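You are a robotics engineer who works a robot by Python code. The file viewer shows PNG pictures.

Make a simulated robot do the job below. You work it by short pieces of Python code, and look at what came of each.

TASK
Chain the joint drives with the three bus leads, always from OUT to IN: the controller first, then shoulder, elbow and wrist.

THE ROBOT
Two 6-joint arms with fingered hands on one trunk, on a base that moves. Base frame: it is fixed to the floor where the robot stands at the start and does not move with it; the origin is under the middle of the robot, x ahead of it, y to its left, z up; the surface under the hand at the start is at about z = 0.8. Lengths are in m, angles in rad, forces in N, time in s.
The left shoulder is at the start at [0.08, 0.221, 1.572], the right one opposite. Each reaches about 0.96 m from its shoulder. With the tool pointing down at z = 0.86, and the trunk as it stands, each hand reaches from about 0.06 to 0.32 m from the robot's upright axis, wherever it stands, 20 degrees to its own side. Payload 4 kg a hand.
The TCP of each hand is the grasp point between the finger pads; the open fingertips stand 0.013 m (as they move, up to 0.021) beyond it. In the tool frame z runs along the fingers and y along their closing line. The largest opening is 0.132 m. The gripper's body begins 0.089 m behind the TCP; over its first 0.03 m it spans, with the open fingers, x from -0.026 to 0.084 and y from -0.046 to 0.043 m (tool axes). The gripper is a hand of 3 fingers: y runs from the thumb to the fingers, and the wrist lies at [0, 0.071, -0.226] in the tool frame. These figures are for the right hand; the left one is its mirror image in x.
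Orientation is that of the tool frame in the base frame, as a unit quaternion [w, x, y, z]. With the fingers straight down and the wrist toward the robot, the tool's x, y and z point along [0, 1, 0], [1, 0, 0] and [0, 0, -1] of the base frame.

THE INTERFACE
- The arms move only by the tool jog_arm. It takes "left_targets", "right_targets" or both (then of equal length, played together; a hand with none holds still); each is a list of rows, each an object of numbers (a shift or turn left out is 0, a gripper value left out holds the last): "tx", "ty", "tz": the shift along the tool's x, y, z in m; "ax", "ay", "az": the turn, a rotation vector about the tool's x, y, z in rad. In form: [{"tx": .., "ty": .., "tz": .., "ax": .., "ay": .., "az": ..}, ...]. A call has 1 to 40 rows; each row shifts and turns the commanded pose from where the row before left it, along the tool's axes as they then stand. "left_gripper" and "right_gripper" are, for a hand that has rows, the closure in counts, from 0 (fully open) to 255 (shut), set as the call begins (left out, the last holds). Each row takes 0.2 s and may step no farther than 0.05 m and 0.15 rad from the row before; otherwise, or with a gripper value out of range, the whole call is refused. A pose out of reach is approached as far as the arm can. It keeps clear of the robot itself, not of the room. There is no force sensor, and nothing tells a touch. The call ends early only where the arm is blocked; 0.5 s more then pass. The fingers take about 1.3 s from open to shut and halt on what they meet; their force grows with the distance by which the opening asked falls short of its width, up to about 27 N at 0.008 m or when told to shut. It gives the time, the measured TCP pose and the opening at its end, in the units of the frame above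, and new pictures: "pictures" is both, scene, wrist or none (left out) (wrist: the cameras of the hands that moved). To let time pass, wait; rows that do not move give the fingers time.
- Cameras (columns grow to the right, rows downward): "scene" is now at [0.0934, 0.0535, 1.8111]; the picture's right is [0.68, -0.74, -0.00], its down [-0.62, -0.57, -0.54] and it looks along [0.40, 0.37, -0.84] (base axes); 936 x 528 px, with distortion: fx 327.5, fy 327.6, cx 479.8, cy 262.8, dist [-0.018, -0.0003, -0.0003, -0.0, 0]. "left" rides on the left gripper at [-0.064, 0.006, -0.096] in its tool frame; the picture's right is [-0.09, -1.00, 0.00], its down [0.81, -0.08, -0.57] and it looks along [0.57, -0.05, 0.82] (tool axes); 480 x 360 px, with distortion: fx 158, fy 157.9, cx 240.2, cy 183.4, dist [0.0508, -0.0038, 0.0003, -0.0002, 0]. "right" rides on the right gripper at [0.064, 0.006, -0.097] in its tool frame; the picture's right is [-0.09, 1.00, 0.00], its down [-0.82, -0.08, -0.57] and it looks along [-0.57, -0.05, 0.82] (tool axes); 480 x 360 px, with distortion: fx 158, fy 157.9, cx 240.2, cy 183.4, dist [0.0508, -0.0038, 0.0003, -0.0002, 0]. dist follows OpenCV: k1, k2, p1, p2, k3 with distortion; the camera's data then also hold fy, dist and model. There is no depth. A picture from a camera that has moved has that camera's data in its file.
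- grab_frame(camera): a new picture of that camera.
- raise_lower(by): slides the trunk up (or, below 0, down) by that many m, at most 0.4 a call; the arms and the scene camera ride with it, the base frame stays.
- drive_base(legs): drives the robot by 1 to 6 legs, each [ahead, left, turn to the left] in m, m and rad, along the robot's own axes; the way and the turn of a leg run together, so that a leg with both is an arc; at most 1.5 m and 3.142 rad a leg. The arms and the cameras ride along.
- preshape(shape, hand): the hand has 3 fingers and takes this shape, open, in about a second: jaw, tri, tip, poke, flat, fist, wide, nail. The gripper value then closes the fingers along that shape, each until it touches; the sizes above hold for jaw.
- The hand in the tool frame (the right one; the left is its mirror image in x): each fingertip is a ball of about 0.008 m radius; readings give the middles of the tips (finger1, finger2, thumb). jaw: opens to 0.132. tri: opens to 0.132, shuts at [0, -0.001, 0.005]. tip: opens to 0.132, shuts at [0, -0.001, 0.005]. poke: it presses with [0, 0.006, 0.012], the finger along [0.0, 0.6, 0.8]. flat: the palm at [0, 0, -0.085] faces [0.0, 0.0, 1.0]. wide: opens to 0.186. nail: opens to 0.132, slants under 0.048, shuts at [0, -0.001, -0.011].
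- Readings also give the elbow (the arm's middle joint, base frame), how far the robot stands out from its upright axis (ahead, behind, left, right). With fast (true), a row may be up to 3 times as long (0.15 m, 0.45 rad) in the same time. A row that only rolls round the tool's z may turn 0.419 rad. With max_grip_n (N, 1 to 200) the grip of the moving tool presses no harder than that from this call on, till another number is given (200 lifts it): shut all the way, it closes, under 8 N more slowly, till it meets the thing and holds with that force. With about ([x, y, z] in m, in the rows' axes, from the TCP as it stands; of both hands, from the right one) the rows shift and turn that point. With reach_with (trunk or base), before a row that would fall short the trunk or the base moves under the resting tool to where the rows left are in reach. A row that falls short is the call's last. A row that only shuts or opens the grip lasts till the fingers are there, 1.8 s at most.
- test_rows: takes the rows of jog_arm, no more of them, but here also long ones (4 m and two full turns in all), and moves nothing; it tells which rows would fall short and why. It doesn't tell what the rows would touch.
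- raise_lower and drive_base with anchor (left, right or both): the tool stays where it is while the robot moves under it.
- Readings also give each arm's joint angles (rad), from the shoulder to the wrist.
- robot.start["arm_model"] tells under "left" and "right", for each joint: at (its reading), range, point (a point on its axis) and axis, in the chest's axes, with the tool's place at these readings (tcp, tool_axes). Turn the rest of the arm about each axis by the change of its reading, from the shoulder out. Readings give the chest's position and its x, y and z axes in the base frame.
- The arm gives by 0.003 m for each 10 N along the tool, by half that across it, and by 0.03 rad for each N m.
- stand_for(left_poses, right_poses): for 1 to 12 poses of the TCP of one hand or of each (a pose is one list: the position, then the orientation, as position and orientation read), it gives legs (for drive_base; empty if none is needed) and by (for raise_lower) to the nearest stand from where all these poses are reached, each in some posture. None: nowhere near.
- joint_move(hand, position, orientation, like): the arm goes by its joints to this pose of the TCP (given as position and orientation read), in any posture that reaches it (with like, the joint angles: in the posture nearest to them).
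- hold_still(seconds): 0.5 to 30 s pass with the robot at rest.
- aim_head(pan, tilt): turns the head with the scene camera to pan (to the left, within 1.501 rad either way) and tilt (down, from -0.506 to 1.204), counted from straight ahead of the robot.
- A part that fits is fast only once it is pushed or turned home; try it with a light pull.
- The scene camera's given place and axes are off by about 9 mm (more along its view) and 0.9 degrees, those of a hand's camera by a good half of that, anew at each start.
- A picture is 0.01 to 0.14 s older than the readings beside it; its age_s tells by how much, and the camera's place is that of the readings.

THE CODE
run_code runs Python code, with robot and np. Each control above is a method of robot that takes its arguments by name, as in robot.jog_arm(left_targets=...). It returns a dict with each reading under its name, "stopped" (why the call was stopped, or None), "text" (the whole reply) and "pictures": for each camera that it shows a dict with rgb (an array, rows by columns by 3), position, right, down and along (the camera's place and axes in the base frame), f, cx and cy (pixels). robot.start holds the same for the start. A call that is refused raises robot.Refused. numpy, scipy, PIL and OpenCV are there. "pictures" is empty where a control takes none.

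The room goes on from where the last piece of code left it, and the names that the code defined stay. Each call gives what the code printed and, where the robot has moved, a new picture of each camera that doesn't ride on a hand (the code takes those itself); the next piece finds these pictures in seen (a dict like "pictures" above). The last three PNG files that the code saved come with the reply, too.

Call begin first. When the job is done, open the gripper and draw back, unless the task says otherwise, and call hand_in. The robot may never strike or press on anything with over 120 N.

Request:
begin()

```text
The code runs in /workdir/runs/start0.
t: 0.0
left_position: [0.7301, 0.222, 1.0829]
left_orientation: [0.175, 0.685, 0.685, 0.176]
left_grip_width: 0.132
left_shape: jaw
left_fingertips: [[-0.0114, 0.0739, 0.0051], [0.0123, 0.0738, 0.0047], [0.0001, -0.0751, 0.0039]]
left_joint angles: [0.0, 0.641, 0.0, 1.107, 0.0, -1.943, 0.0]
left_elbow: [0.334, 0.2198, 1.2933]
right_position: [0.6251, 0.053, 1.0804]
right_orientation: [-0.001, 0.707, 0.707, -0.002]
right_grip_width: 0.1317
right_shape: jaw
right_fingertips: [[0.0121, 0.0729, 0.005], [-0.012, 0.0744, 0.005], [-0.0006, -0.0758, 0.0045]]
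right_joint angles: [-0.421, 1.023, 0.0, 0.361, 0.295, -2.019, 0.461]
right_elbow: [0.3901, -0.0809, 1.4084]
trunk travel left (down, up): [-0.825, 0.015]
robot x, y, heading: [-0.0003, 0.0001, -0.004]
stands out: [0.807, 0.29, 0.294, 0.314]
chest position: [0.0056, 0.001, 1.5716]
chest axes: [[1.0, 0.0, -0.0038], [0.0, 1.0, -0.0008], [0.0038, 0.0008, 1.0]]
head pan, tilt: [0.744, 0.997]
at 0 s; pictures: scene
```

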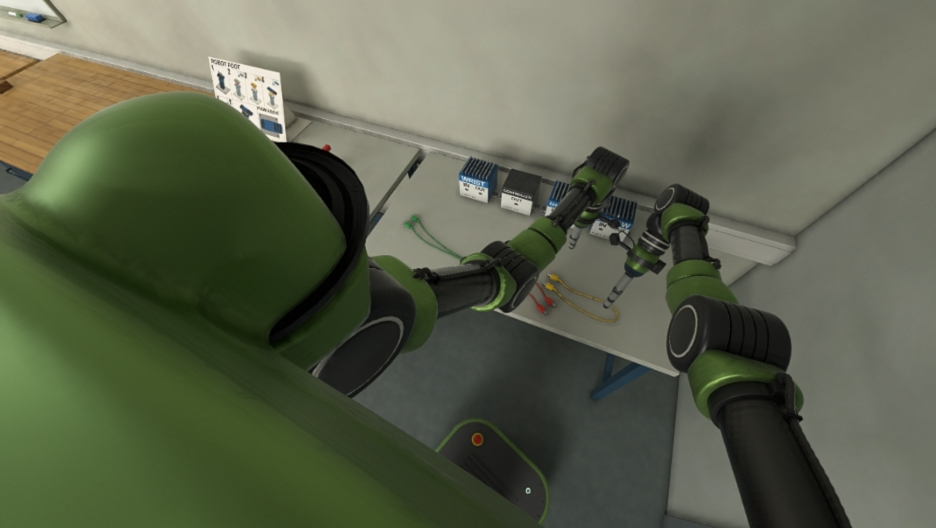

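```python
import numpy as np, cv2
from PIL import Image
print(robot.start.keys())
print(robot.start['arm_model'])
for c in ['scene','left','right']:
    r=robot.grab_frame(camera=c)
    p=r['pictures'][c]
    print({k:v for k,v in p.items() if k!='rgb'})
    Image.fromarray(p['rgb']).resize((p['rgb'].shape[1]*2,p['rgb'].shape[0]*2),Image.LANCZOS).save(f'{c}.png')
print(r['text'])
```

```text
dict_keys(['stopped', 'text', 't', 'left_position', 'left_orientation', 'left_grip_width', 'left_shape', 'left_fingertips', 'left_joint angles', 'left_elbow', 'right_position', 'right_orientation', 'right_grip_width', 'right_shape', 'right_fingertips', 'right_joint angles', 'right_elbow', 'trunk travel left (down, up)', 'robot x, y, heading', 'stands out', 'chest position', 'chest axes', 'head pan, tilt', 'pictures', 'arm_model'])
{'left': {'at': [0.0, 0.63984, 0.0, 1.10724, -0.00017, -1.94238, -0.00035], 'range': [[-1.8675, 1.8675], [-1.15192, 2.16421], [0.0, 0.0], [0.03491, 2.56563], [-2.86234, 2.86234], [-2.00713, 2.00713], [-3.00197, 3.00197]], 'point': [[0.0737, 0.2194, 0.1042], [0.074, 0.2195, 0.0006], [0.1416, 0.2196, -0.0894], [0.3294, 0.2197, -0.2766], [0.4439, 0.2198, -0.2943], [0.6727, 0.2197, -0.2527], [0.6594, 0.2198, -0.3214]], 'axis': [[-0.0038, -0.0008, 1.0], [0.0, -1.0, -0.0008], [0.0, 0.0, 0.0], [0.0, -1.0, -0.0008], [-0.9838, 0.0002, -0.1791], [0.0, -1.0, -0.001], [0.1904, -0.001, 0.9817]], 'slides': [False, False, False, False, False, False, False], 'tcp': [0.7203, 0.2199, -0.4843], 'tool_axes': [[0.0003, 1.0, 0.0009], [0.8744, -0.0007, 0.4852], [0.4852, 0.0006, -0.8744]]}, 'right': {'at': [-0.42062, 1.02329, 0.0, 0.36146, 0.29444, -2.019, 0.46112], 'range': [[-1.8675, 1.8675], [-1.15192, 2.16421], [0.0, 0.0], [0.03491, 2.56563], [-2.86234, 2.86234], [-2.00713, 2.00713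], [-3.00197, 3.00197]], 'point': [[0.0737, -0.2222, 0.1039], [0.0741, -0.2221, 0.0002], [0.162, -0.1829, -0.058], [0.385, -0.0832, -0.1613], [0.4769, -0.0421, -0.2185], [0.6857, 0.0512, -0.2606], [0.6411, 0.0513, -0.3145]], 'axis': [[0.0038, 0.0008, -1.0], [0.4083, -0.9129, 0.0008], [0.0, 0.0, 0.0], [0.4083, -0.9129, 0.0008], [0.8978, 0.4014, -0.1813], [0.3428, -0.8953, -0.2846], [-0.6382, 0.0003, -0.7699]], 'slides': [False, False, False, False, False, False, False], 'tcp': [0.6164, 0.0514, -0.4866], 'tool_axes': [[-0.0002, 1.0, 0.0006], [1.0, 0.0002, 0.0059], [0.0059, 0.0006, -1.0]]}}
{'position': array([0.0934, 0.0535, 1.8111]), 'right': array([ 0.6768, -0.7362, -0.002 ]), 'down': array([-0.62  , -0.5685, -0.5408]), 'along': array([ 0.397 ,  0.3672, -0.8411]), 'f': 327.5, 'cx': 479.8, 'cy': 262.8, 'fy': 327.6, 'dist': array([-0.018 , -0.0003, -0.0003, -0.    ,  0.    ]), 'model': 'radial', 'age_s': 0.028}
{'position': array([0.6875, 0.1568, 1.1681]), 'right': array([-0.8736, -0.0942, -0.4773]), 'down': array([-0.3426,  0.8156,  0.4663]), 'along': array([ 0.3454,  0.5709, -0.7449]), 'f': 158.0, 'cx': 240.2, 'cy': 183.4, 'fy': 157.9, 'dist': array([ 0.0508, -0.0038,  0.0003, -0.0002,  0.    ]), 'model': 'radial', 'age_s': 0.044}
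{'position': array([0.6312, 0.1179, 1.1783]), 'right': array([ 0.9956, -0.0934, -0.002 ]), 'down': array([-0.0752, -0.8144,  0.5754]), 'along': array([-0.0554, -0.5727, -0.8179]), 'f': 158.0, 'cx': 240.2, 'cy': 183.4, 'fy': 157.9, 'dist': array([ 0.0508, -0.0038,  0.0003, -0.0002,  0.    ]), 'model': 'radial', 'age_s': 0.041}
taken
at 0 s; pictures: scene.png, left.png, right.png
```

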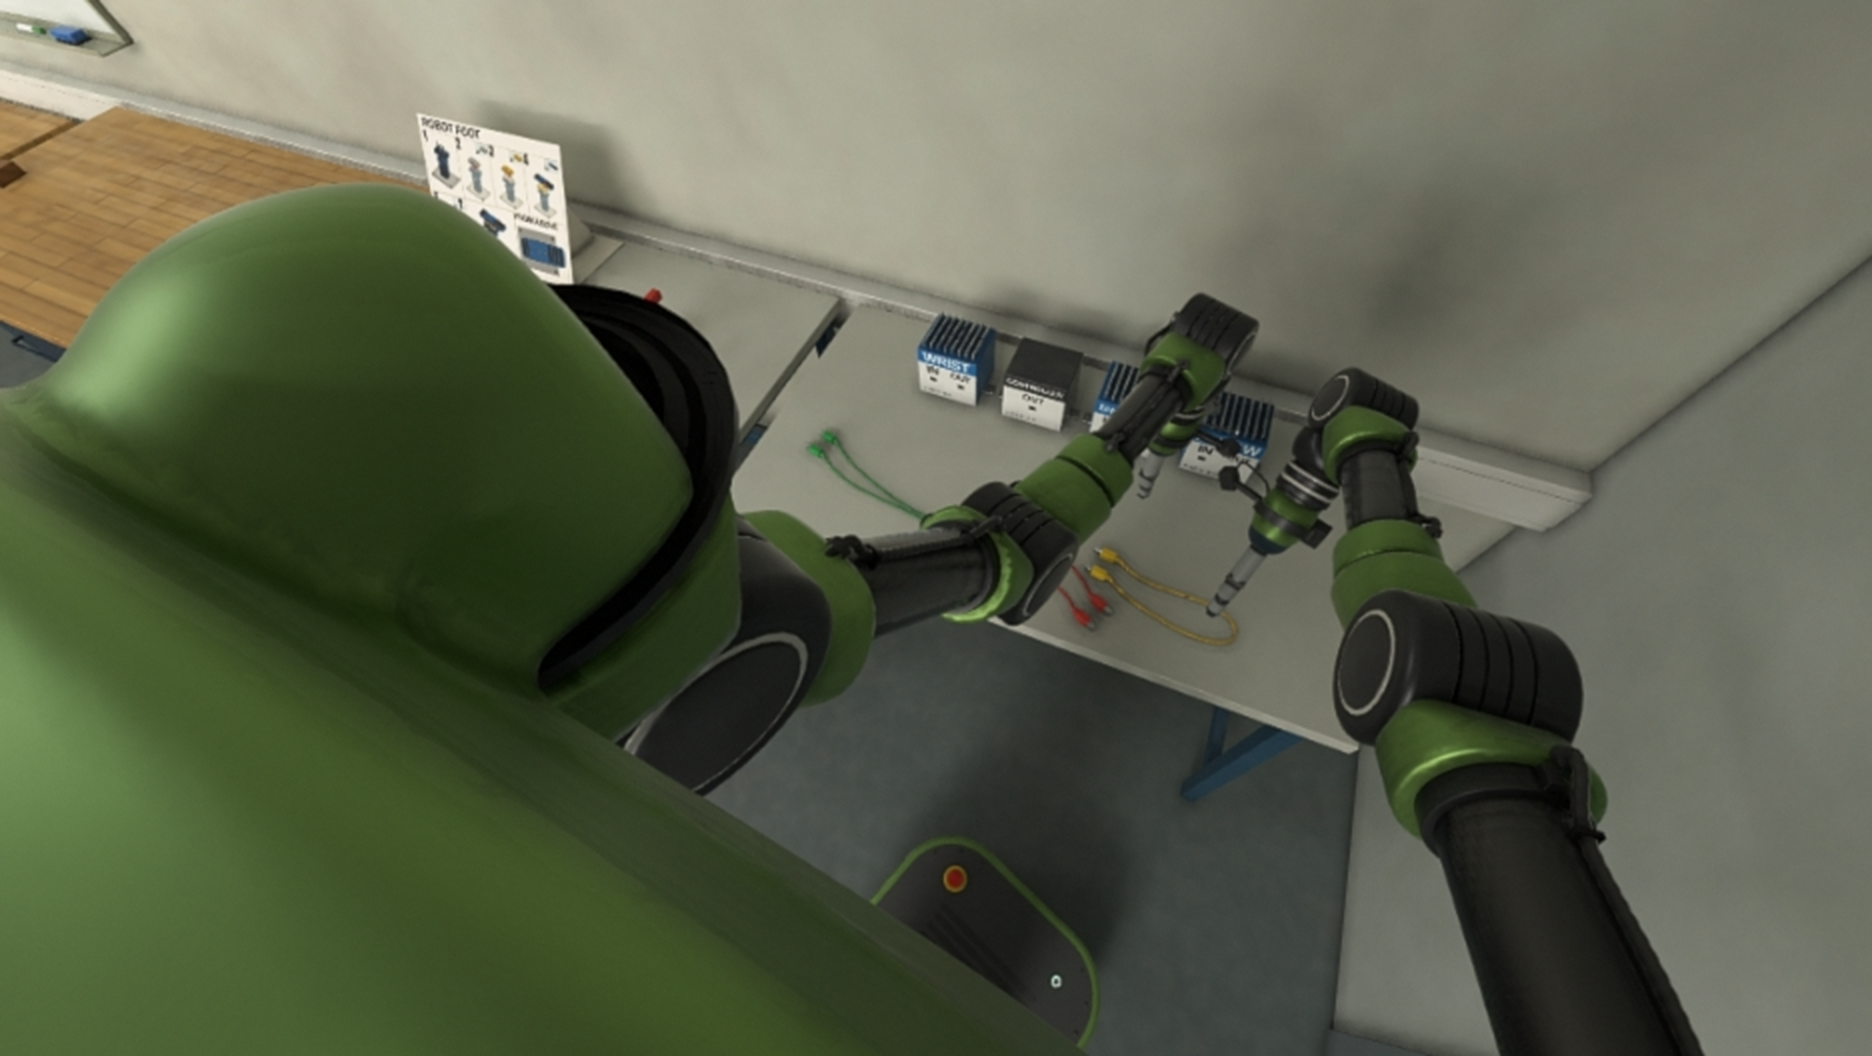

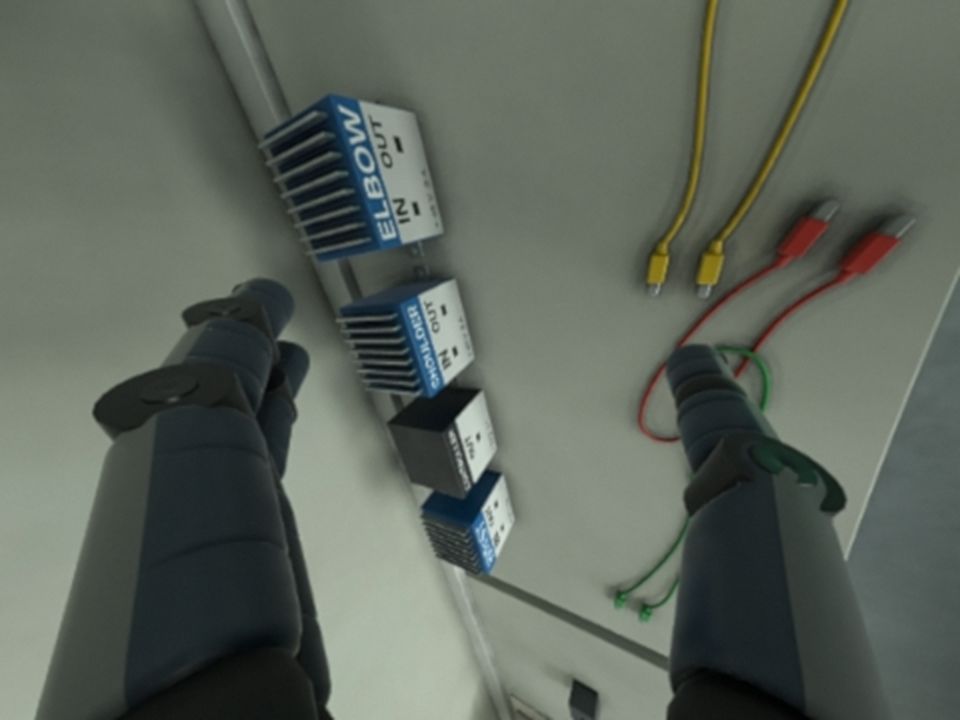

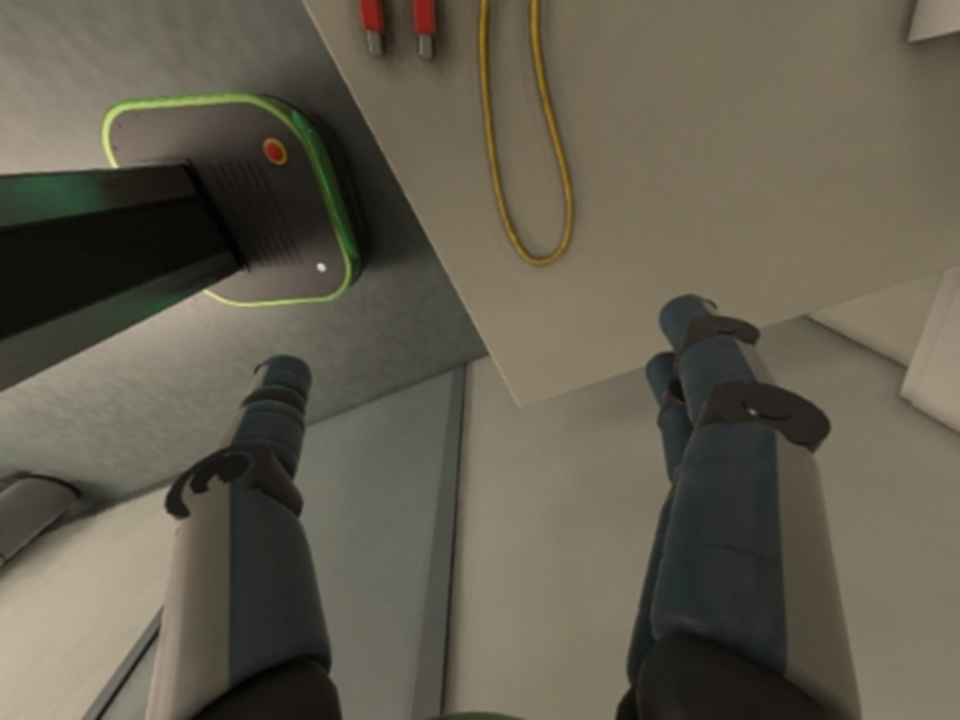

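```python
from scipy.spatial.transform import Rotation as Rot
np.set_printoptions(precision=4,suppress=True,linewidth=160)
def Kof(p): return np.array([[p['f'],0,p['cx']],[0,p.get('fy',p['f']),p['cy']],[0,0,1.]])
def Rof(p):
    R=np.array([p['right'],p['down'],p['along']]).T
    u,s,vt=np.linalg.svd(R); return u@vt
def ray(p,u,v):
    x=cv2.undistortPointsIter(np.array([[[u,v]]],float),Kof(p),np.array(p['dist'],float),None,None,(3,50,1e-9))[0,0]
    d=Rof(p)@np.array([x[0],x[1],1.]); return np.array(p['position']),d/np.linalg.norm(d)
def onz(p,u,v,z=0.8):
    o,d=ray(p,u,v); return o+d*(z-o[2])/d[2]
def proj(p,X):
    X=np.atleast_2d(X); Xc=(X-p['position'])@Rof(p)
    return cv2.projectPoints(Xc.reshape(-1,1,3),np.zeros(3),np.zeros(3),Kof(p),np.array(p['dist'],float))[0].reshape(-1,2)
def tri(obs):
    A=np.zeros((3,3));b=np.zeros(3)
    for p,u,v in obs:
        o,d=ray(p,u,v); M=np.eye(3)-np.outer(d,d); A+=M;b+=M@o
    X=np.linalg.solve(A,b)
    return X,[np.round(proj(p,X)[0]-[u,v],1) for p,u,v in obs]
def grab(c): return robot.grab_frame(camera=c)['pictures'][c]
def save(p,name,s=2,box=None,grid=None):
    im=p['rgb'] if isinstance(p,dict) else p
    x0=y0=0
    if box: x0,y0,x1,y1=box; im=im[y0:y1,x0:x1]
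    im=cv2.resize(im,None,fx=s,fy=s,interpolation=cv2.INTER_CUBIC)
    if grid:
        im=im.copy()
        for x in range((x0//grid+1)*grid,x0+im.shape[1]//s,grid):
            X=int((x-x0+.5)*s); cv2.line(im,(X,0),(X,10),(255,0,255),1); cv2.putText(im,str(x),(X-12,22),0,.4,(255,0,255),1)
        for y in range((y0//grid+1)*grid,y0+im.shape[0]//s,grid):
            Y=int((y-y0+.5)*s); cv2.line(im,(0,Y),(10,Y),(255,0,255),1); cv2.putText(im,str(y),(12,Y+4),0,.4,(255,0,255),1)
    Image.fromarray(im).save(name+'.png')
S0=grab('scene');L0=grab('left');R0=grab('right')
for n,(u,v) in dict(edgeL=(496,311),edgeR=(678,375),backL=(424,152),wristBL=(460,195),wristBR=(488,203),ctrlBL=(501,208),ctrlBR=(530,215),elbBL=(590,234),y1=(552,277),y2=(549,287),r1=(550,302),r2=(541,309),g1=(415,218),g2=(407,225),yloop=(618,316)).items():
    print(n,onz(S0,u,v))
print(tri([(S0,552,277),(L0,329,135)]),tri([(S0,549,287),(L0,355,135)]),tri([(S0,550,302),(L0,401,119),(R0,213,7)]),tri([(S0,618,317),(R0,270,131)]))
print(tri([(S0,466.5,189.5),(L0,250,264)]),tri([(S0,516,204),(L0,239,218.5)]),tri([(S0,601,229),(L0,208,104.5)]))
```

```text
edgeL [0.4659 0.3248 0.8   ]
edgeR [ 0.6788 -0.2206  0.8   ]
backL [0.8494 1.1079 0.8   ]
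wristBL [0.7653 0.7879 0.8   ]
wristBR [0.8113 0.6699 0.8   ]
ctrlBL [0.8268 0.612  0.8   ]
ctrlBR [0.8775 0.5008 0.8   ]
elbBL [0.9589 0.2687 0.8   ]
y1 [0.7005 0.264  0.8   ]
y2 [0.6603 0.2479 0.8   ]
r1 [0.6154 0.2109 0.8   ]
r2 [0.5738 0.2179 0.8   ]
g1 [0.5521 0.8326 0.8   ]
g2 [0.5065 0.8287 0.8   ]
yloop [0.7267 0.0129 0.8   ]
(array([0.6782, 0.2467, 0.8341]), [array([2.1, 2.1]), array([-2.7,  5.5])]) (array([0.6409, 0.235 , 0.833 ]), [array([1.4, 1.3]), array([-2.1,  3.8])]) (array([0.5981, 0.1983, 0.8314]), [array([1.7, 1.7]), array([-0.9,  1.5]), array([-0.6, -6.3])]) (array([0.6809, 0.0159, 0.8657]), [array([-0.8, -0. ]), array([0.6, 1.1])])
(array([0.7648, 0.7492, 0.8475]), [array([-0.4,  1.9]), array([-1.9,  0.8])]) (array([0.8369, 0.5489, 0.8461]), [array([-0.6,  2.7]), array([-3. ,  1.3])]) (array([0.8157, 0.2001, 1.0095]), [array([1.9, 2.4]), array([-2.3,  8.4])])
at 0 s; pictures: none, as the robot has not moved
```

```python
for i,(pan,tilt) in enumerate([(0.35,0.9),(-0.8,0.8),(1.4,0.7)]):
    r=robot.aim_head(pan=pan,tilt=tilt)
    p=r['pictures']['scene']; globals()[f'H{i}']=p
    save(p,f'h{i}',s=1)
    print({k:v for k,v in p.items() if k in('position','along')})
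r=robot.aim_head(pan=0.35,tilt=0.9)
```

```text
{'position': array([0.1152, 0.0302, 1.8187]), 'along': array([ 0.5807,  0.2126, -0.7858])}
{'position': array([ 0.0996, -0.0626,  1.8275]), 'along': array([ 0.484 , -0.4989, -0.7189])}
{'position': array([0.0532, 0.0949, 1.837 ]), 'along': array([ 0.1285,  0.7541, -0.644 ])}
at 7 s; pictures: scene, h0.png, h1.png, h2.png
```

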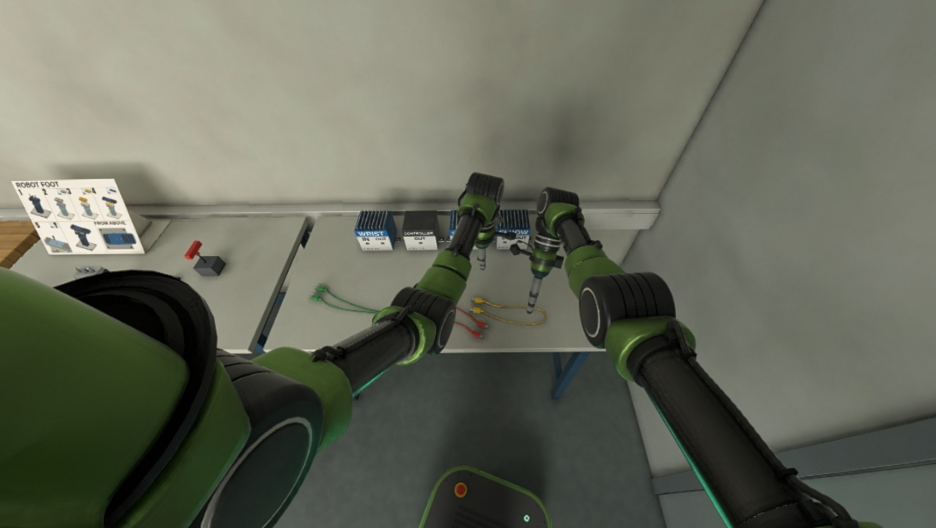

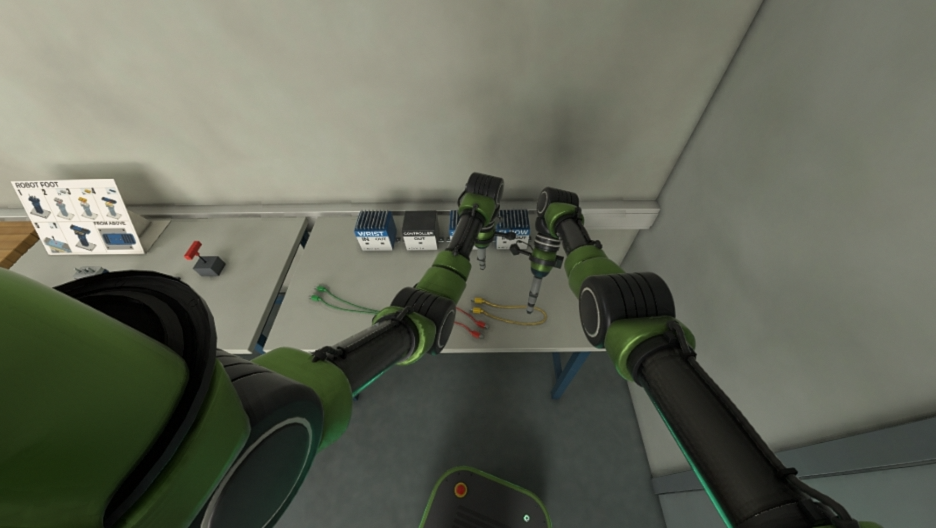

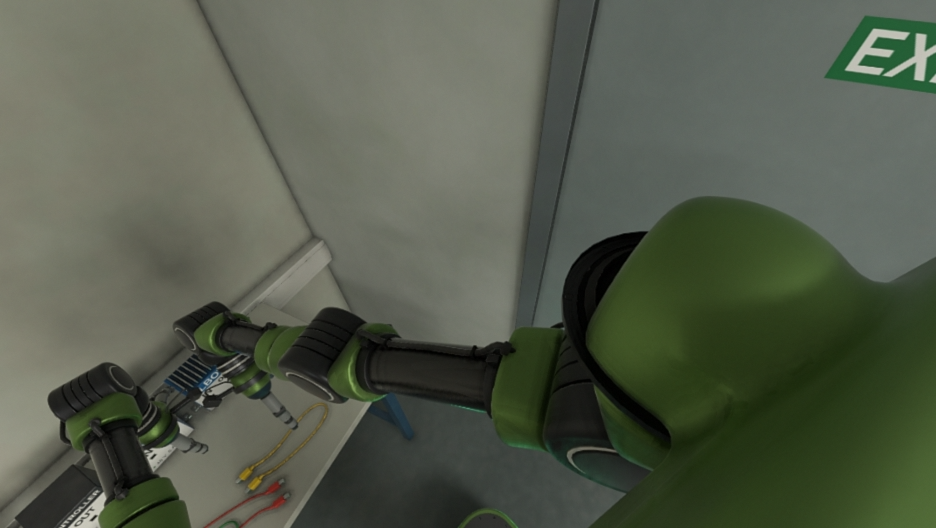

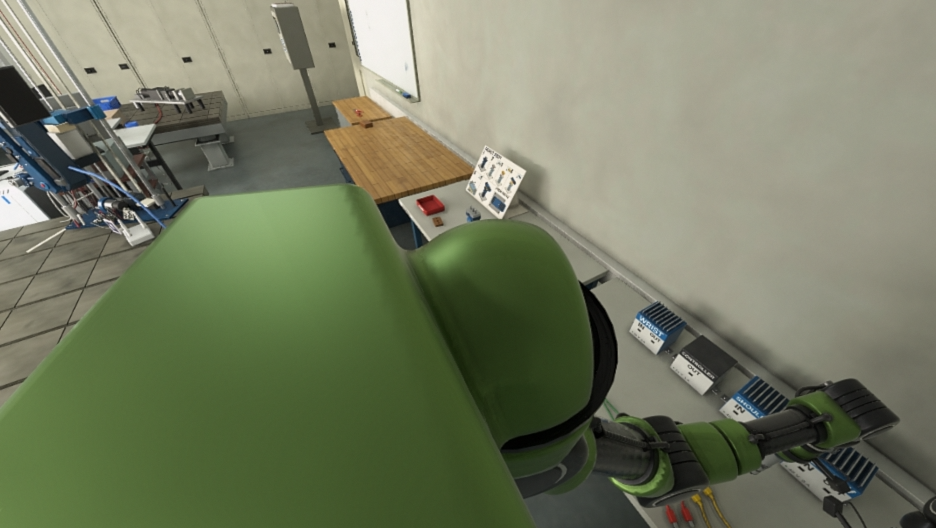

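```python
e1=onz(H0,260,353);e2=onz(H0,600,349);d=e1-e2;TH=np.arctan2(d[1],d[0])-np.pi/2;print(TH)
def toB(X,th=None):
    th=TH if th is None else th
    return Rot.from_rotvec([0,0,-th]).apply(X)
def frB(X,th=None):
    th=TH if th is None else th
    return Rot.from_rotvec([0,0,th]).apply(X)
print('edge',toB(e1),toB(e2))
print('wall floor',toB(onz(H0,652,475,0)),toB(onz(H0,630,392,0)))
print('legs',toB(onz(H0,555,399,0)),toB(onz(H0,357,399,0)))
for n,(u,v) in dict(wBL=(358,250),wBR=(393,250),cBL=(407,250),cBR=(438,250),eBL=(497,249),back=(320,219),g=(320,292),y=(478,305),r=(478,333)).items(): print(n,toB(onz(H0,u,v)))
AM=robot.start['arm_model']
def q2R(q): return Rot.from_quat([q[1],q[2],q[3],q[0]]).as_matrix()
def R2q(R):
    q=Rot.from_matrix(R).as_quat(); return [float(q[3]),float(q[0]),float(q[1]),float(q[2])]
def fk(h,q,pts=False):
    m=AM[h];R=np.eye(3);t=np.zeros(3);P=[]
    for i in range(7):
        a=np.array(m['axis'][i]);p=np.array(m['point'][i]);P.append(R@p+t)
        if np.linalg.norm(a)<.5: continue
        Ri=Rot.from_rotvec(a/np.linalg.norm(a)*(q[i]-m['at'][i])).as_matrix()
        t=t+R@(p-Ri@p);R=R@Ri
    out=(R@np.array(m['tcp'])+t,R@np.array(m['tool_axes']).T)
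    return out+(P,) if pts else out
st=robot.start
for h in['left','right']:
    p,R=fk(h,st[h+'_joint angles']);print(p+st['chest position'],st[h+'_position']);print(R);print(q2R(st[h+'_orientation']))
```

```text
0.364261933863429
edge [0.5536 0.7028 0.8   ] [ 0.5536 -0.4138  0.8   ]
wall floor [ 0.2631 -0.827   0.    ] [ 0.6469 -0.8335  0.    ]
legs [ 0.6182 -0.4206  0.    ] [0.6319 0.6379 0.    ]
wBL [0.9937 0.4743 0.8   ]
wBR [0.9916 0.3305 0.8   ]
cBL [0.9908 0.2732 0.8   ]
cBR [0.9889 0.1463 0.8   ]
eBL [ 0.9908 -0.0949  0.8   ]
back [1.1778 0.6837 0.8   ]
g [0.7903 0.5721 0.8   ]
y [ 0.7271 -0.0143  0.8   ]
r [ 0.6174 -0.0132  0.8   ]
[0.7263 0.2209 1.0879] [0.7301, 0.222, 1.0829]
[[-0.      0.8743  0.4855]
 [ 1.     -0.0004  0.0007]
 [ 0.0008  0.4855 -0.8743]]
[[-0.0004  0.8768  0.4808]
 [ 1.     -0.0004  0.0014]
 [ 0.0014  0.4808 -0.8768]]
[0.6216 0.0526 1.0847] [0.6251, 0.053, 1.0804]
[[-0.0006  1.      0.005 ]
 [ 1.      0.0006  0.0009]
 [ 0.0009  0.005  -1.    ]]
[[-0.      1.     -0.0042]
 [ 1.     -0.     -0.0014]
 [-0.0014 -0.0042 -1.    ]]
at 7 s; pictures: none, as the robot has not moved
```

```python
from scipy.optimize import least_squares
ST=dict(r)
def upd(r):
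    global ST
    for k,v in r.items():
        if k not in('pictures','text'): ST[k]=v
    if r.get('stopped'): print('STOPPED:',r['stopped'])
    return r
def pose(h): return np.array(ST[h+'_position']),q2R(ST[h+'_orientation'])
IDX=[0,1,3,4,5,6]
def ik(h,p,R,q0=None,n=1):
    rg=np.array(AM[h]['range'])[IDX];best=None
    rs=np.random.RandomState(0)
    for k in range(n):
        x0=np.array(q0 if q0 is not None else AM[h]['at'])[IDX] if k==0 else rs.uniform(rg[:,0],rg[:,1])
        x0=np.clip(x0,rg[:,0]+1e-3,rg[:,1]-1e-3)
        def f(x):
            q=np.zeros(7);q[IDX]=x;pp,RR=fk(h,q)
            return np.r_[pp-p,0.3*Rot.from_matrix(RR@R.T).as_rotvec()]
        s=least_squares(f,x0,bounds=(rg[:,0],rg[:,1]),max_nfev=60)
        q=np.zeros(7);q[IDX]=s.x;e=np.linalg.norm(s.fun)
        if best is None or e<best[1]-1e-4: best=(q,e)
        if e<1e-4:break
    return best
def toolR(h,yaw,lean=0.):
    # yaw: direction in which the held plug points (angle about z); lean: hand leans back toward the cable/camera side
    d=np.array([np.cos(yaw),np.sin(yaw),0]);dn=np.array([0,0,-1.])
    z=dn*np.cos(lean)+d*np.sin(lean);f=d*np.cos(lean)-dn*np.sin(lean)
    x=f if h=='left' else -f
    return np.array([x,np.cross(z,x),z]).T
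for cz in[1.57,1.45,1.35]:
  for ca in [0.2,0.3]:
    print('chest z',cz,'a',ca)
    for nm,pp,yaw in[('ins',(0.96,0.0,0.85),0),('ins',(0.96,0.2,0.85),0),('ins',(0.96,0.4,0.85),0),('pick',(0.75,0.1,0.82),1.3),('pick',(0.62,0.1,0.82),1.9)]:
        q,e=ik('left',np.array(pp)-[ca,0,cz],toolR('left',yaw,0.3),n=3);print('  ',nm,pp,q.round(2),round(e,3))
```

```text
chest z 1.57 a 0.2
   ins (0.96, 0.0, 0.85) [-0.42  0.8   0.    0.21 -0.81 -1.06 -0.63] 0.113
   ins (0.96, 0.2, 0.85) [-0.13  0.77  0.    0.21 -0.92 -0.93 -0.78] 0.075
   ins (0.96, 0.4, 0.85) [ 0.19  0.77  0.    0.21 -0.99 -0.73 -0.96] 0.079
   pick (0.75, 0.1, 0.82) [-0.37  0.7   0.    0.21 -0.16 -1.56  0.24] 0.046
   pick (0.62, 0.1, 0.82) [-0.35  0.42  0.    0.6   0.24 -1.74  0.75] 0.0
chest z 1.57 a 0.3
   ins (0.96, 0.0, 0.85) [-0.5   0.75  0.    0.21 -0.79 -1.16 -0.56] 0.052
   ins (0.96, 0.2, 0.85) [-0.17  0.7   0.    0.21 -0.92 -0.99 -0.73] 0.008
   ins (0.96, 0.4, 0.85) [ 0.21  0.7   0.    0.21 -1.02 -0.75 -0.95] 0.011
   pick (0.75, 0.1, 0.82) [-0.45  0.48  0.    0.5  -0.11 -1.73  0.31] 0.0
   pick (0.62, 0.1, 0.82) [-0.45  0.08  0.    1.1   0.31 -1.87  0.87] 0.0
chest z 1.45 a 0.2
   ins (0.96, 0.0, 0.85) [-0.43  0.94  0.    0.21 -0.77 -1.24 -0.74] 0.054
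   ins (0.96, 0.2, 0.85) [-0.14  0.91  0.    0.21 -0.84 -1.1  -0.93] 0.012
   ins (0.96, 0.4, 0.85) [ 0.18  0.91  0.    0.21 -0.86 -0.89 -1.15] 0.015
   pick (0.75, 0.1, 0.82) [-0.37  0.62  0.    0.65 -0.18 -2.01  0.19] 0.003
   pick (0.62, 0.1, 0.82) [-0.38  0.28  0.    1.09  0.27 -2.01  0.89] 0.052
chest z 1.45 a 0.3
   ins (0.96, 0.0, 0.85) [-0.51  0.72  0.    0.58 -0.74 -1.49 -0.81] 0.0
   ins (0.96, 0.2, 0.85) [-0.17  0.42  0.    1.09 -0.75 -1.41 -1.2 ] 0.0
   ins (0.96, 0.4, 0.85) [ 0.21  0.43  0.    1.07 -0.69 -1.16 -1.5 ] 0.0
   pick (0.75, 0.1, 0.82) [-0.45  0.35  0.    0.96 -0.14 -2.01  0.28] 0.058
   pick (0.62, 0.1, 0.82) [-0.5  -0.08  0.    1.56  0.36 -2.01  1.04] 0.058
chest z 1.35 a 0.2
   ins (0.96, 0.0, 0.85) [-0.44  1.07  0.    0.21 -0.75 -1.4  -0.84] 0.016
   ins (0.96, 0.2, 0.85) [-0.15  0.75  0.    0.82 -0.74 -1.44 -1.27] 0.0
   ins (0.96, 0.4, 0.85) [ 0.18  0.76  0.    0.8  -0.68 -1.22 -1.51] 0.0
   pick (0.75, 0.1, 0.82) [-0.37  1.05  0.    0.03 -0.16 -1.93  0.24] 0.057
   pick (0.62, 0.1, 0.82) [-0.42  0.11  0.    1.5   0.31 -2.01  1.02] 0.131
chest z 1.35 a 0.3
   ins (0.96, 0.0, 0.85) [-0.51  0.62  0.    1.04 -0.75 -1.76 -1.06] 0.0
   ins (0.96, 0.2, 0.85) [-0.17  0.41  0.    1.39 -0.74 -1.63 -1.4 ] 0.0
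   ins (0.96, 0.4, 0.85) [ 0.21  0.42  0.    1.38 -0.63 -1.39 -1.69] 0.0
   pick (0.75, 0.1, 0.82) [-0.43  0.11  0.    1.47 -0.19 -2.01  0.21] 0.139
   pick (0.62, 0.1, 0.82) [-0.57 -0.23  0.    1.93  0.4  -2.01  1.19] 0.122
at 7 s; pictures: none, as the robot has not moved
```

```python
def drive_to(a,b,hd=0.,anchor=None):
    x,y,h0=ST['robot x, y, heading'];T=frB([a,b,0]);h1=TH+hd
    dl=Rot.from_rotvec([0,0,-h0]).apply(T-[x,y,0]);dh=h1-h0
    # arc compensation
    if abs(dh)>1e-3:
        k=(dh/2)/np.sin(dh/2);dl=Rot.from_rotvec([0,0,-dh/2]).apply(dl)*k
    kw={} if anchor is None else dict(anchor=anchor)
    r=upd(robot.drive_base(legs=[[float(dl[0]),float(dl[1]),float(dh)]],**kw))
    print('base',baseB());return r
def baseB():
    x,y,h0=ST['robot x, y, heading'];return np.r_[toB([x,y,0])[:2],h0-TH]
def chest():
    return np.array(ST['chest position']),np.array(ST['chest axes']).T
def fkW(h,q):
    c,C=chest();p,R=fk(h,q);return c+C@p,C@R
def jmove(h,p,R,like=None):
    kw={} if like is None else dict(like=[float(x) for x in like])
    r=upd(robot.joint_move(hand=h,position=[float(x) for x in p],orientation=R2q(R),**kw));return r
def jq(h,q):
    p,R=fkW(h,q);return jmove(h,p,R,q)
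r=drive_to(0.05,0.22,0)
print(r['text'])
jq('left',[0.8,0.64,0,1.107,0,-1.9,0])
jq('right',[0.55,0.64,0,1.107,0,-1.9,0])
r=upd(robot.aim_head(pan=0,tilt=0.9));print(r['text'])
S1=r['pictures']['scene'];save(S1,'s1',s=4,box=(300,170,680,380),grid=20)
```

```text
base [ 0.0509  0.2216 -0.0043]
t: 9.7
left_position: [0.5716, 0.6911, 1.081]
left_orientation: [0.141, 0.552, 0.797, 0.201]
left_grip_width: 0.132
left_shape: jaw
left_fingertips: [[-0.0114, 0.0739, 0.0051], [0.0123, 0.0738, 0.0047], [0.0001, -0.0751, 0.0039]]
left_joint angles: [0.0, 0.641, 0.0, 1.105, 0.0, -1.943, 0.0]
left_elbow: [0.2044, 0.5491, 1.2937]
right_position: [0.5339, 0.4972, 1.0806]
right_orientation: [0.001, 0.569, 0.823, -0.003]
right_grip_width: 0.1317
right_shape: jaw
right_fingertips: [[0.0121, 0.0729, 0.005], [-0.012, 0.0744, 0.005], [-0.0006, -0.0758, 0.0045]]
right_joint angles: [-0.421, 1.035, 0.0, 0.335, 0.293, -2.007, 0.457]
right_elbow: [0.3661, 0.2851, 1.4129]
trunk travel left (down, up): [-0.825, 0.015]
robot x, y, heading: [-0.0314, 0.2252, 0.36]
stands out: [0.807, 0.29, 0.297, 0.311]
chest position: [-0.0288, 0.2327, 1.5713]
chest axes: [[0.9359, 0.3521, -0.0036], [-0.3521, 0.9359, -0.0027], [0.0024, 0.0038, 1.0]]
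head pan, tilt: [0.351, 0.901]
t: 17.3
left_position: [0.2259, 1.0624, 1.0855]
left_orientation: [0.057, 0.196, 0.943, 0.264]
left_grip_width: 0.132
left_shape: jaw
left_fingertips: [[-0.0114, 0.0739, 0.0051], [0.0123, 0.0738, 0.0047], [0.0001, -0.0751, 0.0039]]
left_joint angles: [0.81, 0.634, 0.0, 1.121, 0.005, -1.904, -0.01]
left_elbow: [0.0619, 0.6932, 1.2915]
right_position: [0.7636, -0.0754, 1.088]
right_orientation: [0.207, 0.744, 0.612, 0.172]
right_grip_width: 0.1317
right_shape: jaw
right_fingertips: [[0.0121, 0.0729, 0.005], [-0.012, 0.0744, 0.005], [-0.0006, -0.0758, 0.0045]]
right_joint angles: [0.552, 0.628, 0.0, 1.133, 0.005, -1.911, 0.002]
right_elbow: [0.3676, -0.0022, 1.2916]
trunk travel left (down, up): [-0.825, 0.015]
robot x, y, heading: [-0.0313, 0.225, 0.36]
stands out: [0.714, 0.29, 0.762, 0.618]
chest position: [-0.0282, 0.227, 1.5714]
chest axes: [[0.9361, 0.3516, -0.0029], [-0.3516, 0.9361, -0.0004], [0.0026, 0.0014, 1.0]]
head pan, tilt: [-0.002, 0.901]
at 17 s; pictures: scene, s1.png
```

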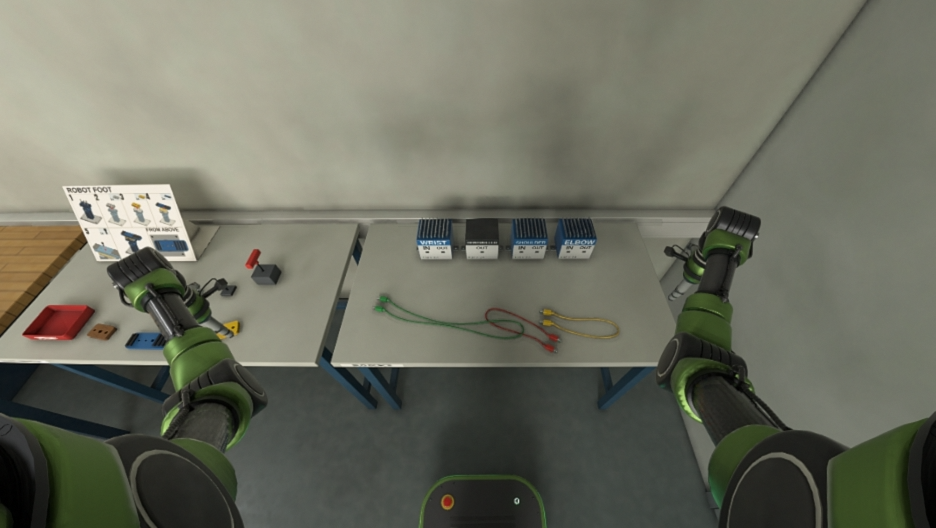

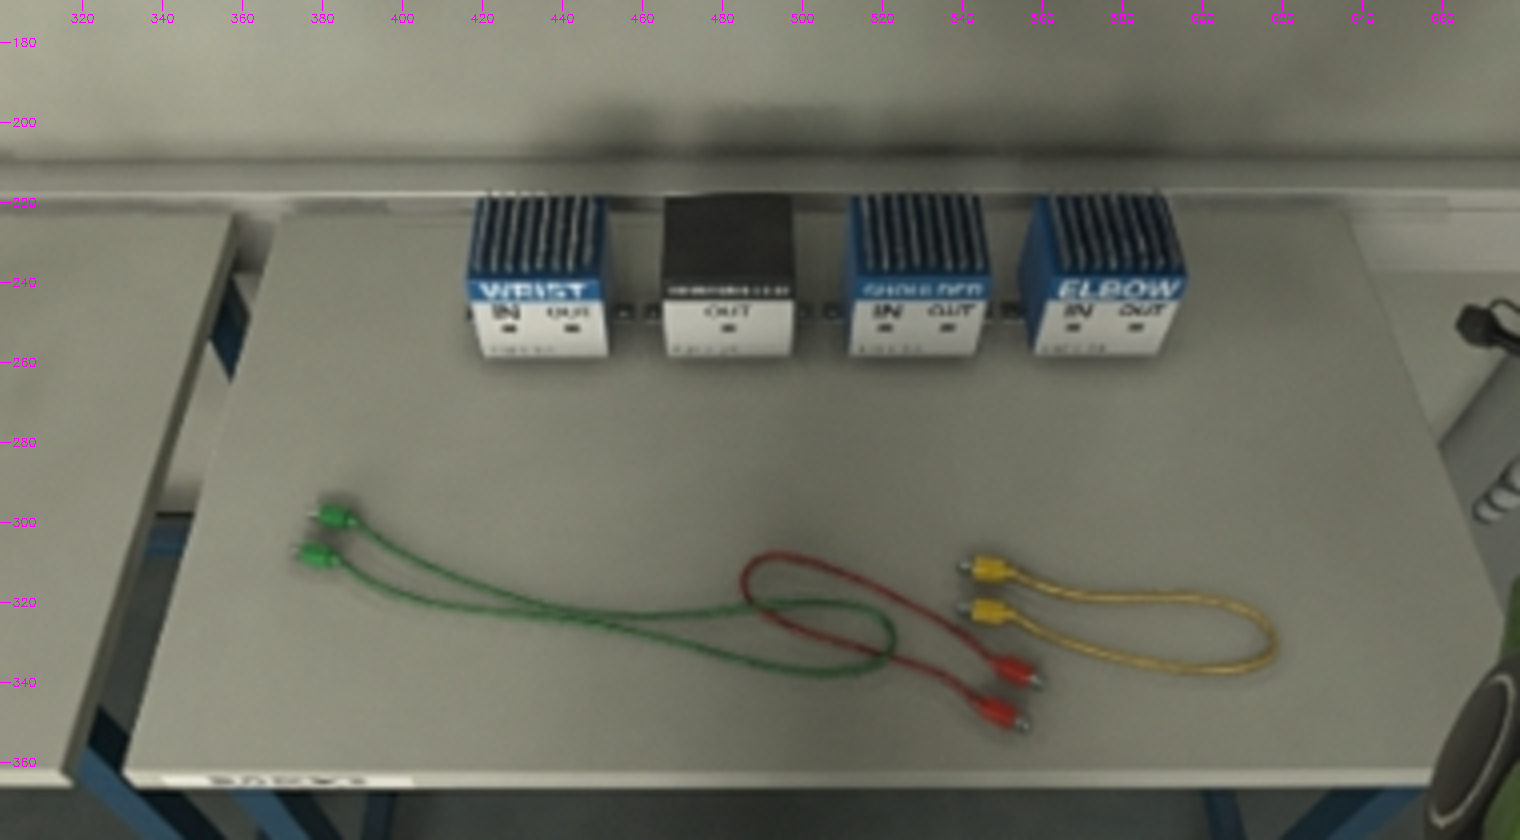

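```python
import time
def ikA(h,p,R):
    # analytic-ish: several seeds, returns best by margin
    sols=[]
    for s5 in(0.,-1.2,1.2):
        q,e=ik(h,p,R,q0=[0,0.5,0,1.0,s5,-1.5,0])
        if e<1e-3: return q,e
        sols.append((e,q))
    e,q=min(sols,key=lambda t:t[0]);return q,e
t=time.time()
for lean in(0.,0.35):
  for cz in(1.57,1.48,1.4):
    print('lean',lean,'cz',cz)
    for yaw in(0,.4,.8,1.2,1.6):
        s=''
        for dist in(.2,.25,.3,.35,.4,.45,.5,.55,.6,.65):
            q,e=ik('left',np.array([0.074+dist,0.22,0.815-cz]),toolR('left',yaw,lean),q0=[0,0.5,0,1.0,-.3,-1.5,0])
            s+=f' {dist}:'+('%.1f/%.2f'%(q[3],-q[5]) if e<1e-3 else '   --   ')
        print('  yaw',yaw,s)
print(time.time()-t)
```

```text
lean 0.0 cz 1.57
  yaw 0  0.2:1.5/1.48 0.25:1.4/1.47 0.3:1.3/1.45 0.35:1.2/1.42 0.4:1.0/1.37 0.45:0.7/1.30 0.5:   --    0.55:   --    0.6:   --    0.65:   --   
  yaw 0.4  0.2:1.5/1.67 0.25:1.4/1.66 0.3:1.2/1.64 0.35:1.1/1.61 0.4:0.9/1.55 0.45:0.4/1.41 0.5:   --    0.55:   --    0.6:   --    0.65:   --   
  yaw 0.8  0.2:1.4/1.81 0.25:1.3/1.81 0.3:1.2/1.79 0.35:1.0/1.75 0.4:0.7/1.66 0.45:   --    0.5:   --    0.55:   --    0.6:   --    0.65:   --   
  yaw 1.2  0.2:1.4/1.89 0.25:1.3/1.89 0.3:1.1/1.87 0.35:0.9/1.83 0.4:0.6/1.72 0.45:   --    0.5:   --    0.55:   --    0.6:   --    0.65:   --   
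  yaw 1.6  0.2:1.4/1.91 0.25:1.3/1.92 0.3:1.1/1.90 0.35:0.9/1.85 0.4:0.6/1.73 0.45:   --    0.5:   --    0.55:   --    0.6:   --    0.65:   --   
lean 0.0 cz 1.48
  yaw 0  0.2:1.9/1.68 0.25:1.8/1.67 0.3:1.7/1.66 0.35:1.5/1.64 0.4:1.4/1.61 0.45:1.2/1.57 0.5:1.0/1.50 0.55:0.6/1.38 0.6:   --    0.65:   --   
  yaw 0.4  0.2:1.8/1.89 0.25:1.7/1.89 0.3:1.6/1.88 0.35:1.5/1.86 0.4:1.3/1.82 0.45:1.1/1.77 0.5:0.8/1.67 0.55:   --    0.6:   --    0.65:   --   
  yaw 0.8  0.2:   --    0.25:   --    0.3:   --    0.35:   --    0.4:1.2/1.98 0.45:1.0/1.91 0.5:0.6/1.78 0.55:   --    0.6:   --    0.65:   --   
  yaw 1.2  0.2:   --    0.25:   --    0.3:   --    0.35:   --    0.4:   --    0.45:0.9/2.00 0.5:0.4/1.79 0.55:   --    0.6:   --    0.65:   --   
  yaw 1.6  0.2:   --    0.25:   --    0.3:   --    0.35:   --    0.4:   --    0.45:   --    0.5:0.3/1.76 0.55:   --    0.6:   --    0.65:   --   
lean 0.0 cz 1.4
  yaw 0  0.2:2.1/1.86 0.25:2.0/1.85 0.3:1.9/1.84 0.35:1.8/1.82 0.4:1.7/1.79 0.45:1.5/1.76 0.5:1.3/1.70 0.55:1.0/1.63 0.6:0.7/1.50 0.65:   --   
  yaw 0.4  0.2:   --    0.25:   --    0.3:   --    0.35:   --    0.4:   --    0.45:1.4/1.97 0.5:1.2/1.91 0.55:0.9/1.81 0.6:   --    0.65:   --   
  yaw 0.8  0.2:   --    0.25:   --    0.3:   --    0.35:   --    0.4:   --    0.45:   --    0.5:   --    0.55:0.7/1.92 0.6:   --    0.65:   --   
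  yaw 1.2  0.2:   --    0.25:   --    0.3:   --    0.35:   --    0.4:   --    0.45:   --    0.5:   --    0.55:0.5/1.96 0.6:   --    0.65:   --   
  yaw 1.6  0.2:   --    0.25:   --    0.3:   --    0.35:   --    0.4:   --    0.45:   --    0.5:   --    0.55:0.4/1.96 0.6:   --    0.65:   --   
lean 0.35 cz 1.57
  yaw 0  0.2:1.6/1.32 0.25:1.5/1.26 0.3:1.4/1.22 0.35:1.3/1.20 0.4:1.2/1.17 0.45:1.0/1.13 0.5:0.8/1.07 0.55:   --    0.6:   --    0.65:   --   
  yaw 0.4  0.2:1.5/1.59 0.25:1.4/1.55 0.3:1.3/1.52 0.35:1.2/1.49 0.4:1.1/1.45 0.45:0.8/1.39 0.5:0.4/1.26 0.55:   --    0.6:   --    0.65:   --   
  yaw 0.8  0.2:1.4/1.78 0.25:1.4/1.76 0.3:1.2/1.73 0.35:1.1/1.69 0.4:0.9/1.64 0.45:0.5/1.52 0.5:   --    0.55:   --    0.6:   --    0.65:   --   
  yaw 1.2  0.2:1.4/1.89 0.25:1.3/1.88 0.3:1.1/1.86 0.35:0.9/1.81 0.4:0.6/1.71 0.45:   --    0.5:   --    0.55:   --    0.6:   --    0.65:   --   
  yaw 1.6  0.2:1.3/1.94 0.25:1.2/1.93 0.3:1.0/1.90 0.35:0.8/1.83 0.4:   --    0.45:   --    0.5:   --    0.55:   --    0.6:   --    0.65:   --   
lean 0.35 cz 1.48
  yaw 0  0.2:1.9/1.48 0.25:1.9/1.43 0.3:1.8/1.41 0.35:1.7/1.39 0.4:1.6/1.37 0.45:1.4/1.34 0.5:1.3/1.31 0.55:1.0/1.25 0.6:0.7/1.17 0.65:   --   
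  yaw 0.4  0.2:1.9/1.79 0.25:1.8/1.75 0.3:1.7/1.73 0.35:1.6/1.70 0.4:1.5/1.67 0.45:1.3/1.63 0.5:1.1/1.58 0.55:0.8/1.50 0.6:   --    0.65:   --   
  yaw 0.8  0.2:1.8/2.01 0.25:1.7/1.99 0.3:1.6/1.97 0.35:1.5/1.94 0.4:1.3/1.91 0.45:1.1/1.85 0.5:0.9/1.77 0.55:0.4/1.59 0.6:   --    0.65:   --   
  yaw 1.2  0.2:   --    0.25:   --    0.3:   --    0.35:   --    0.4:   --    0.45:0.9/1.98 0.5:0.6/1.83 0.55:   --    0.6:   --    0.65:   --   
  yaw 1.6  0.2:   --    0.25:   --    0.3:   --    0.35:   --    0.4:   --    0.45:0.7/2.00 0.5:   --    0.55:   --    0.6:   --    0.65:   --   
lean 0.35 cz 1.4
  yaw 0  0.2:2.2/1.64 0.25:2.1/1.59 0.3:2.0/1.57 0.35:1.9/1.55 0.4:1.8/1.54 0.45:1.7/1.52 0.5:1.5/1.48 0.55:1.4/1.44 0.6:1.1/1.38 0.65:0.8/1.28
  yaw 0.4  0.2:2.1/1.96 0.25:2.1/1.93 0.3:2.0/1.90 0.35:1.9/1.87 0.4:1.7/1.85 0.45:1.6/1.81 0.5:1.4/1.77 0.55:1.2/1.71 0.6:0.9/1.62 0.65:0.4/1.43
  yaw 0.8  0.2:   --    0.25:   --    0.3:   --    0.35:   --    0.4:   --    0.45:   --    0.5:1.2/1.99 0.55:1.0/1.91 0.6:0.5/1.75 0.65:   --   
  yaw 1.2  0.2:   --    0.25:   --    0.3:   --    0.35:   --    0.4:   --    0.45:   --    0.5:   --    0.55:0.7/1.99 0.6:   --    0.65:   --   
  yaw 1.6  0.2:   --    0.25:   --    0.3:   --    0.35:   --    0.4:   --    0.45:   --    0.5:   --    0.55:   --    0.6:   --    0.65:   --   
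21.238646268844604
at 17 s; pictures: none, as the robot has not moved
```

```python
for z in(0.2,0.3): print(z,onz(R0,95,82,z),onz(R0,122,133,z),onz(R0,172,100,z), toB(onz(S1,483,475,z)))
qT=[0.1,0.0,0,2.15,0,-1.6,0]
print(fk('right',qT,True))
jq('right',qT)
jq('left',[0.0,0.64,0,1.107,0,-1.9,1.2])
print(ST['stands out'],ST['right_joint angles'],ST['left_joint angles'])
L=grab('left');Rr=grab('right');save(L,'l');save(Rr,'r')
```

```text
0.2 [-0.105   0.1228  0.2   ] [-0.1112 -0.1304  0.2   ] [0.2476 0.0195 0.2   ] [0.314 0.207 0.2  ]
0.3 [-0.0297  0.1223  0.3   ] [-0.0353 -0.105   0.3   ] [0.2868 0.0295 0.3   ] [0.3051 0.208  0.3   ]
(array([ 0.6092, -0.2754, -0.3559]), array([[ 0.1   ,  0.3119,  0.9448],
       [ 0.995 , -0.0325, -0.0946],
       [ 0.0012,  0.9496, -0.3136]]), [array([ 0.0737, -0.2222,  0.1039]), array([ 0.0741, -0.2221,  0.0002]), array([ 0.0745, -0.2221, -0.1123]), array([ 0.1133, -0.2256, -0.3746]), array([ 0.225 , -0.2368, -0.3461]), array([ 0.4181, -0.2564, -0.2181]), array([ 0.4548, -0.2599, -0.2775])])
[0.75, 0.29, 0.38, 0.304] [0.108, -0.012, 0.0, 2.168, 0.005, -1.604, -0.005] [0.0, 0.625, 0.0, 1.143, -0.003, -1.918, 1.197]
at 24 s; pictures: scene, l.png, r.png
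```

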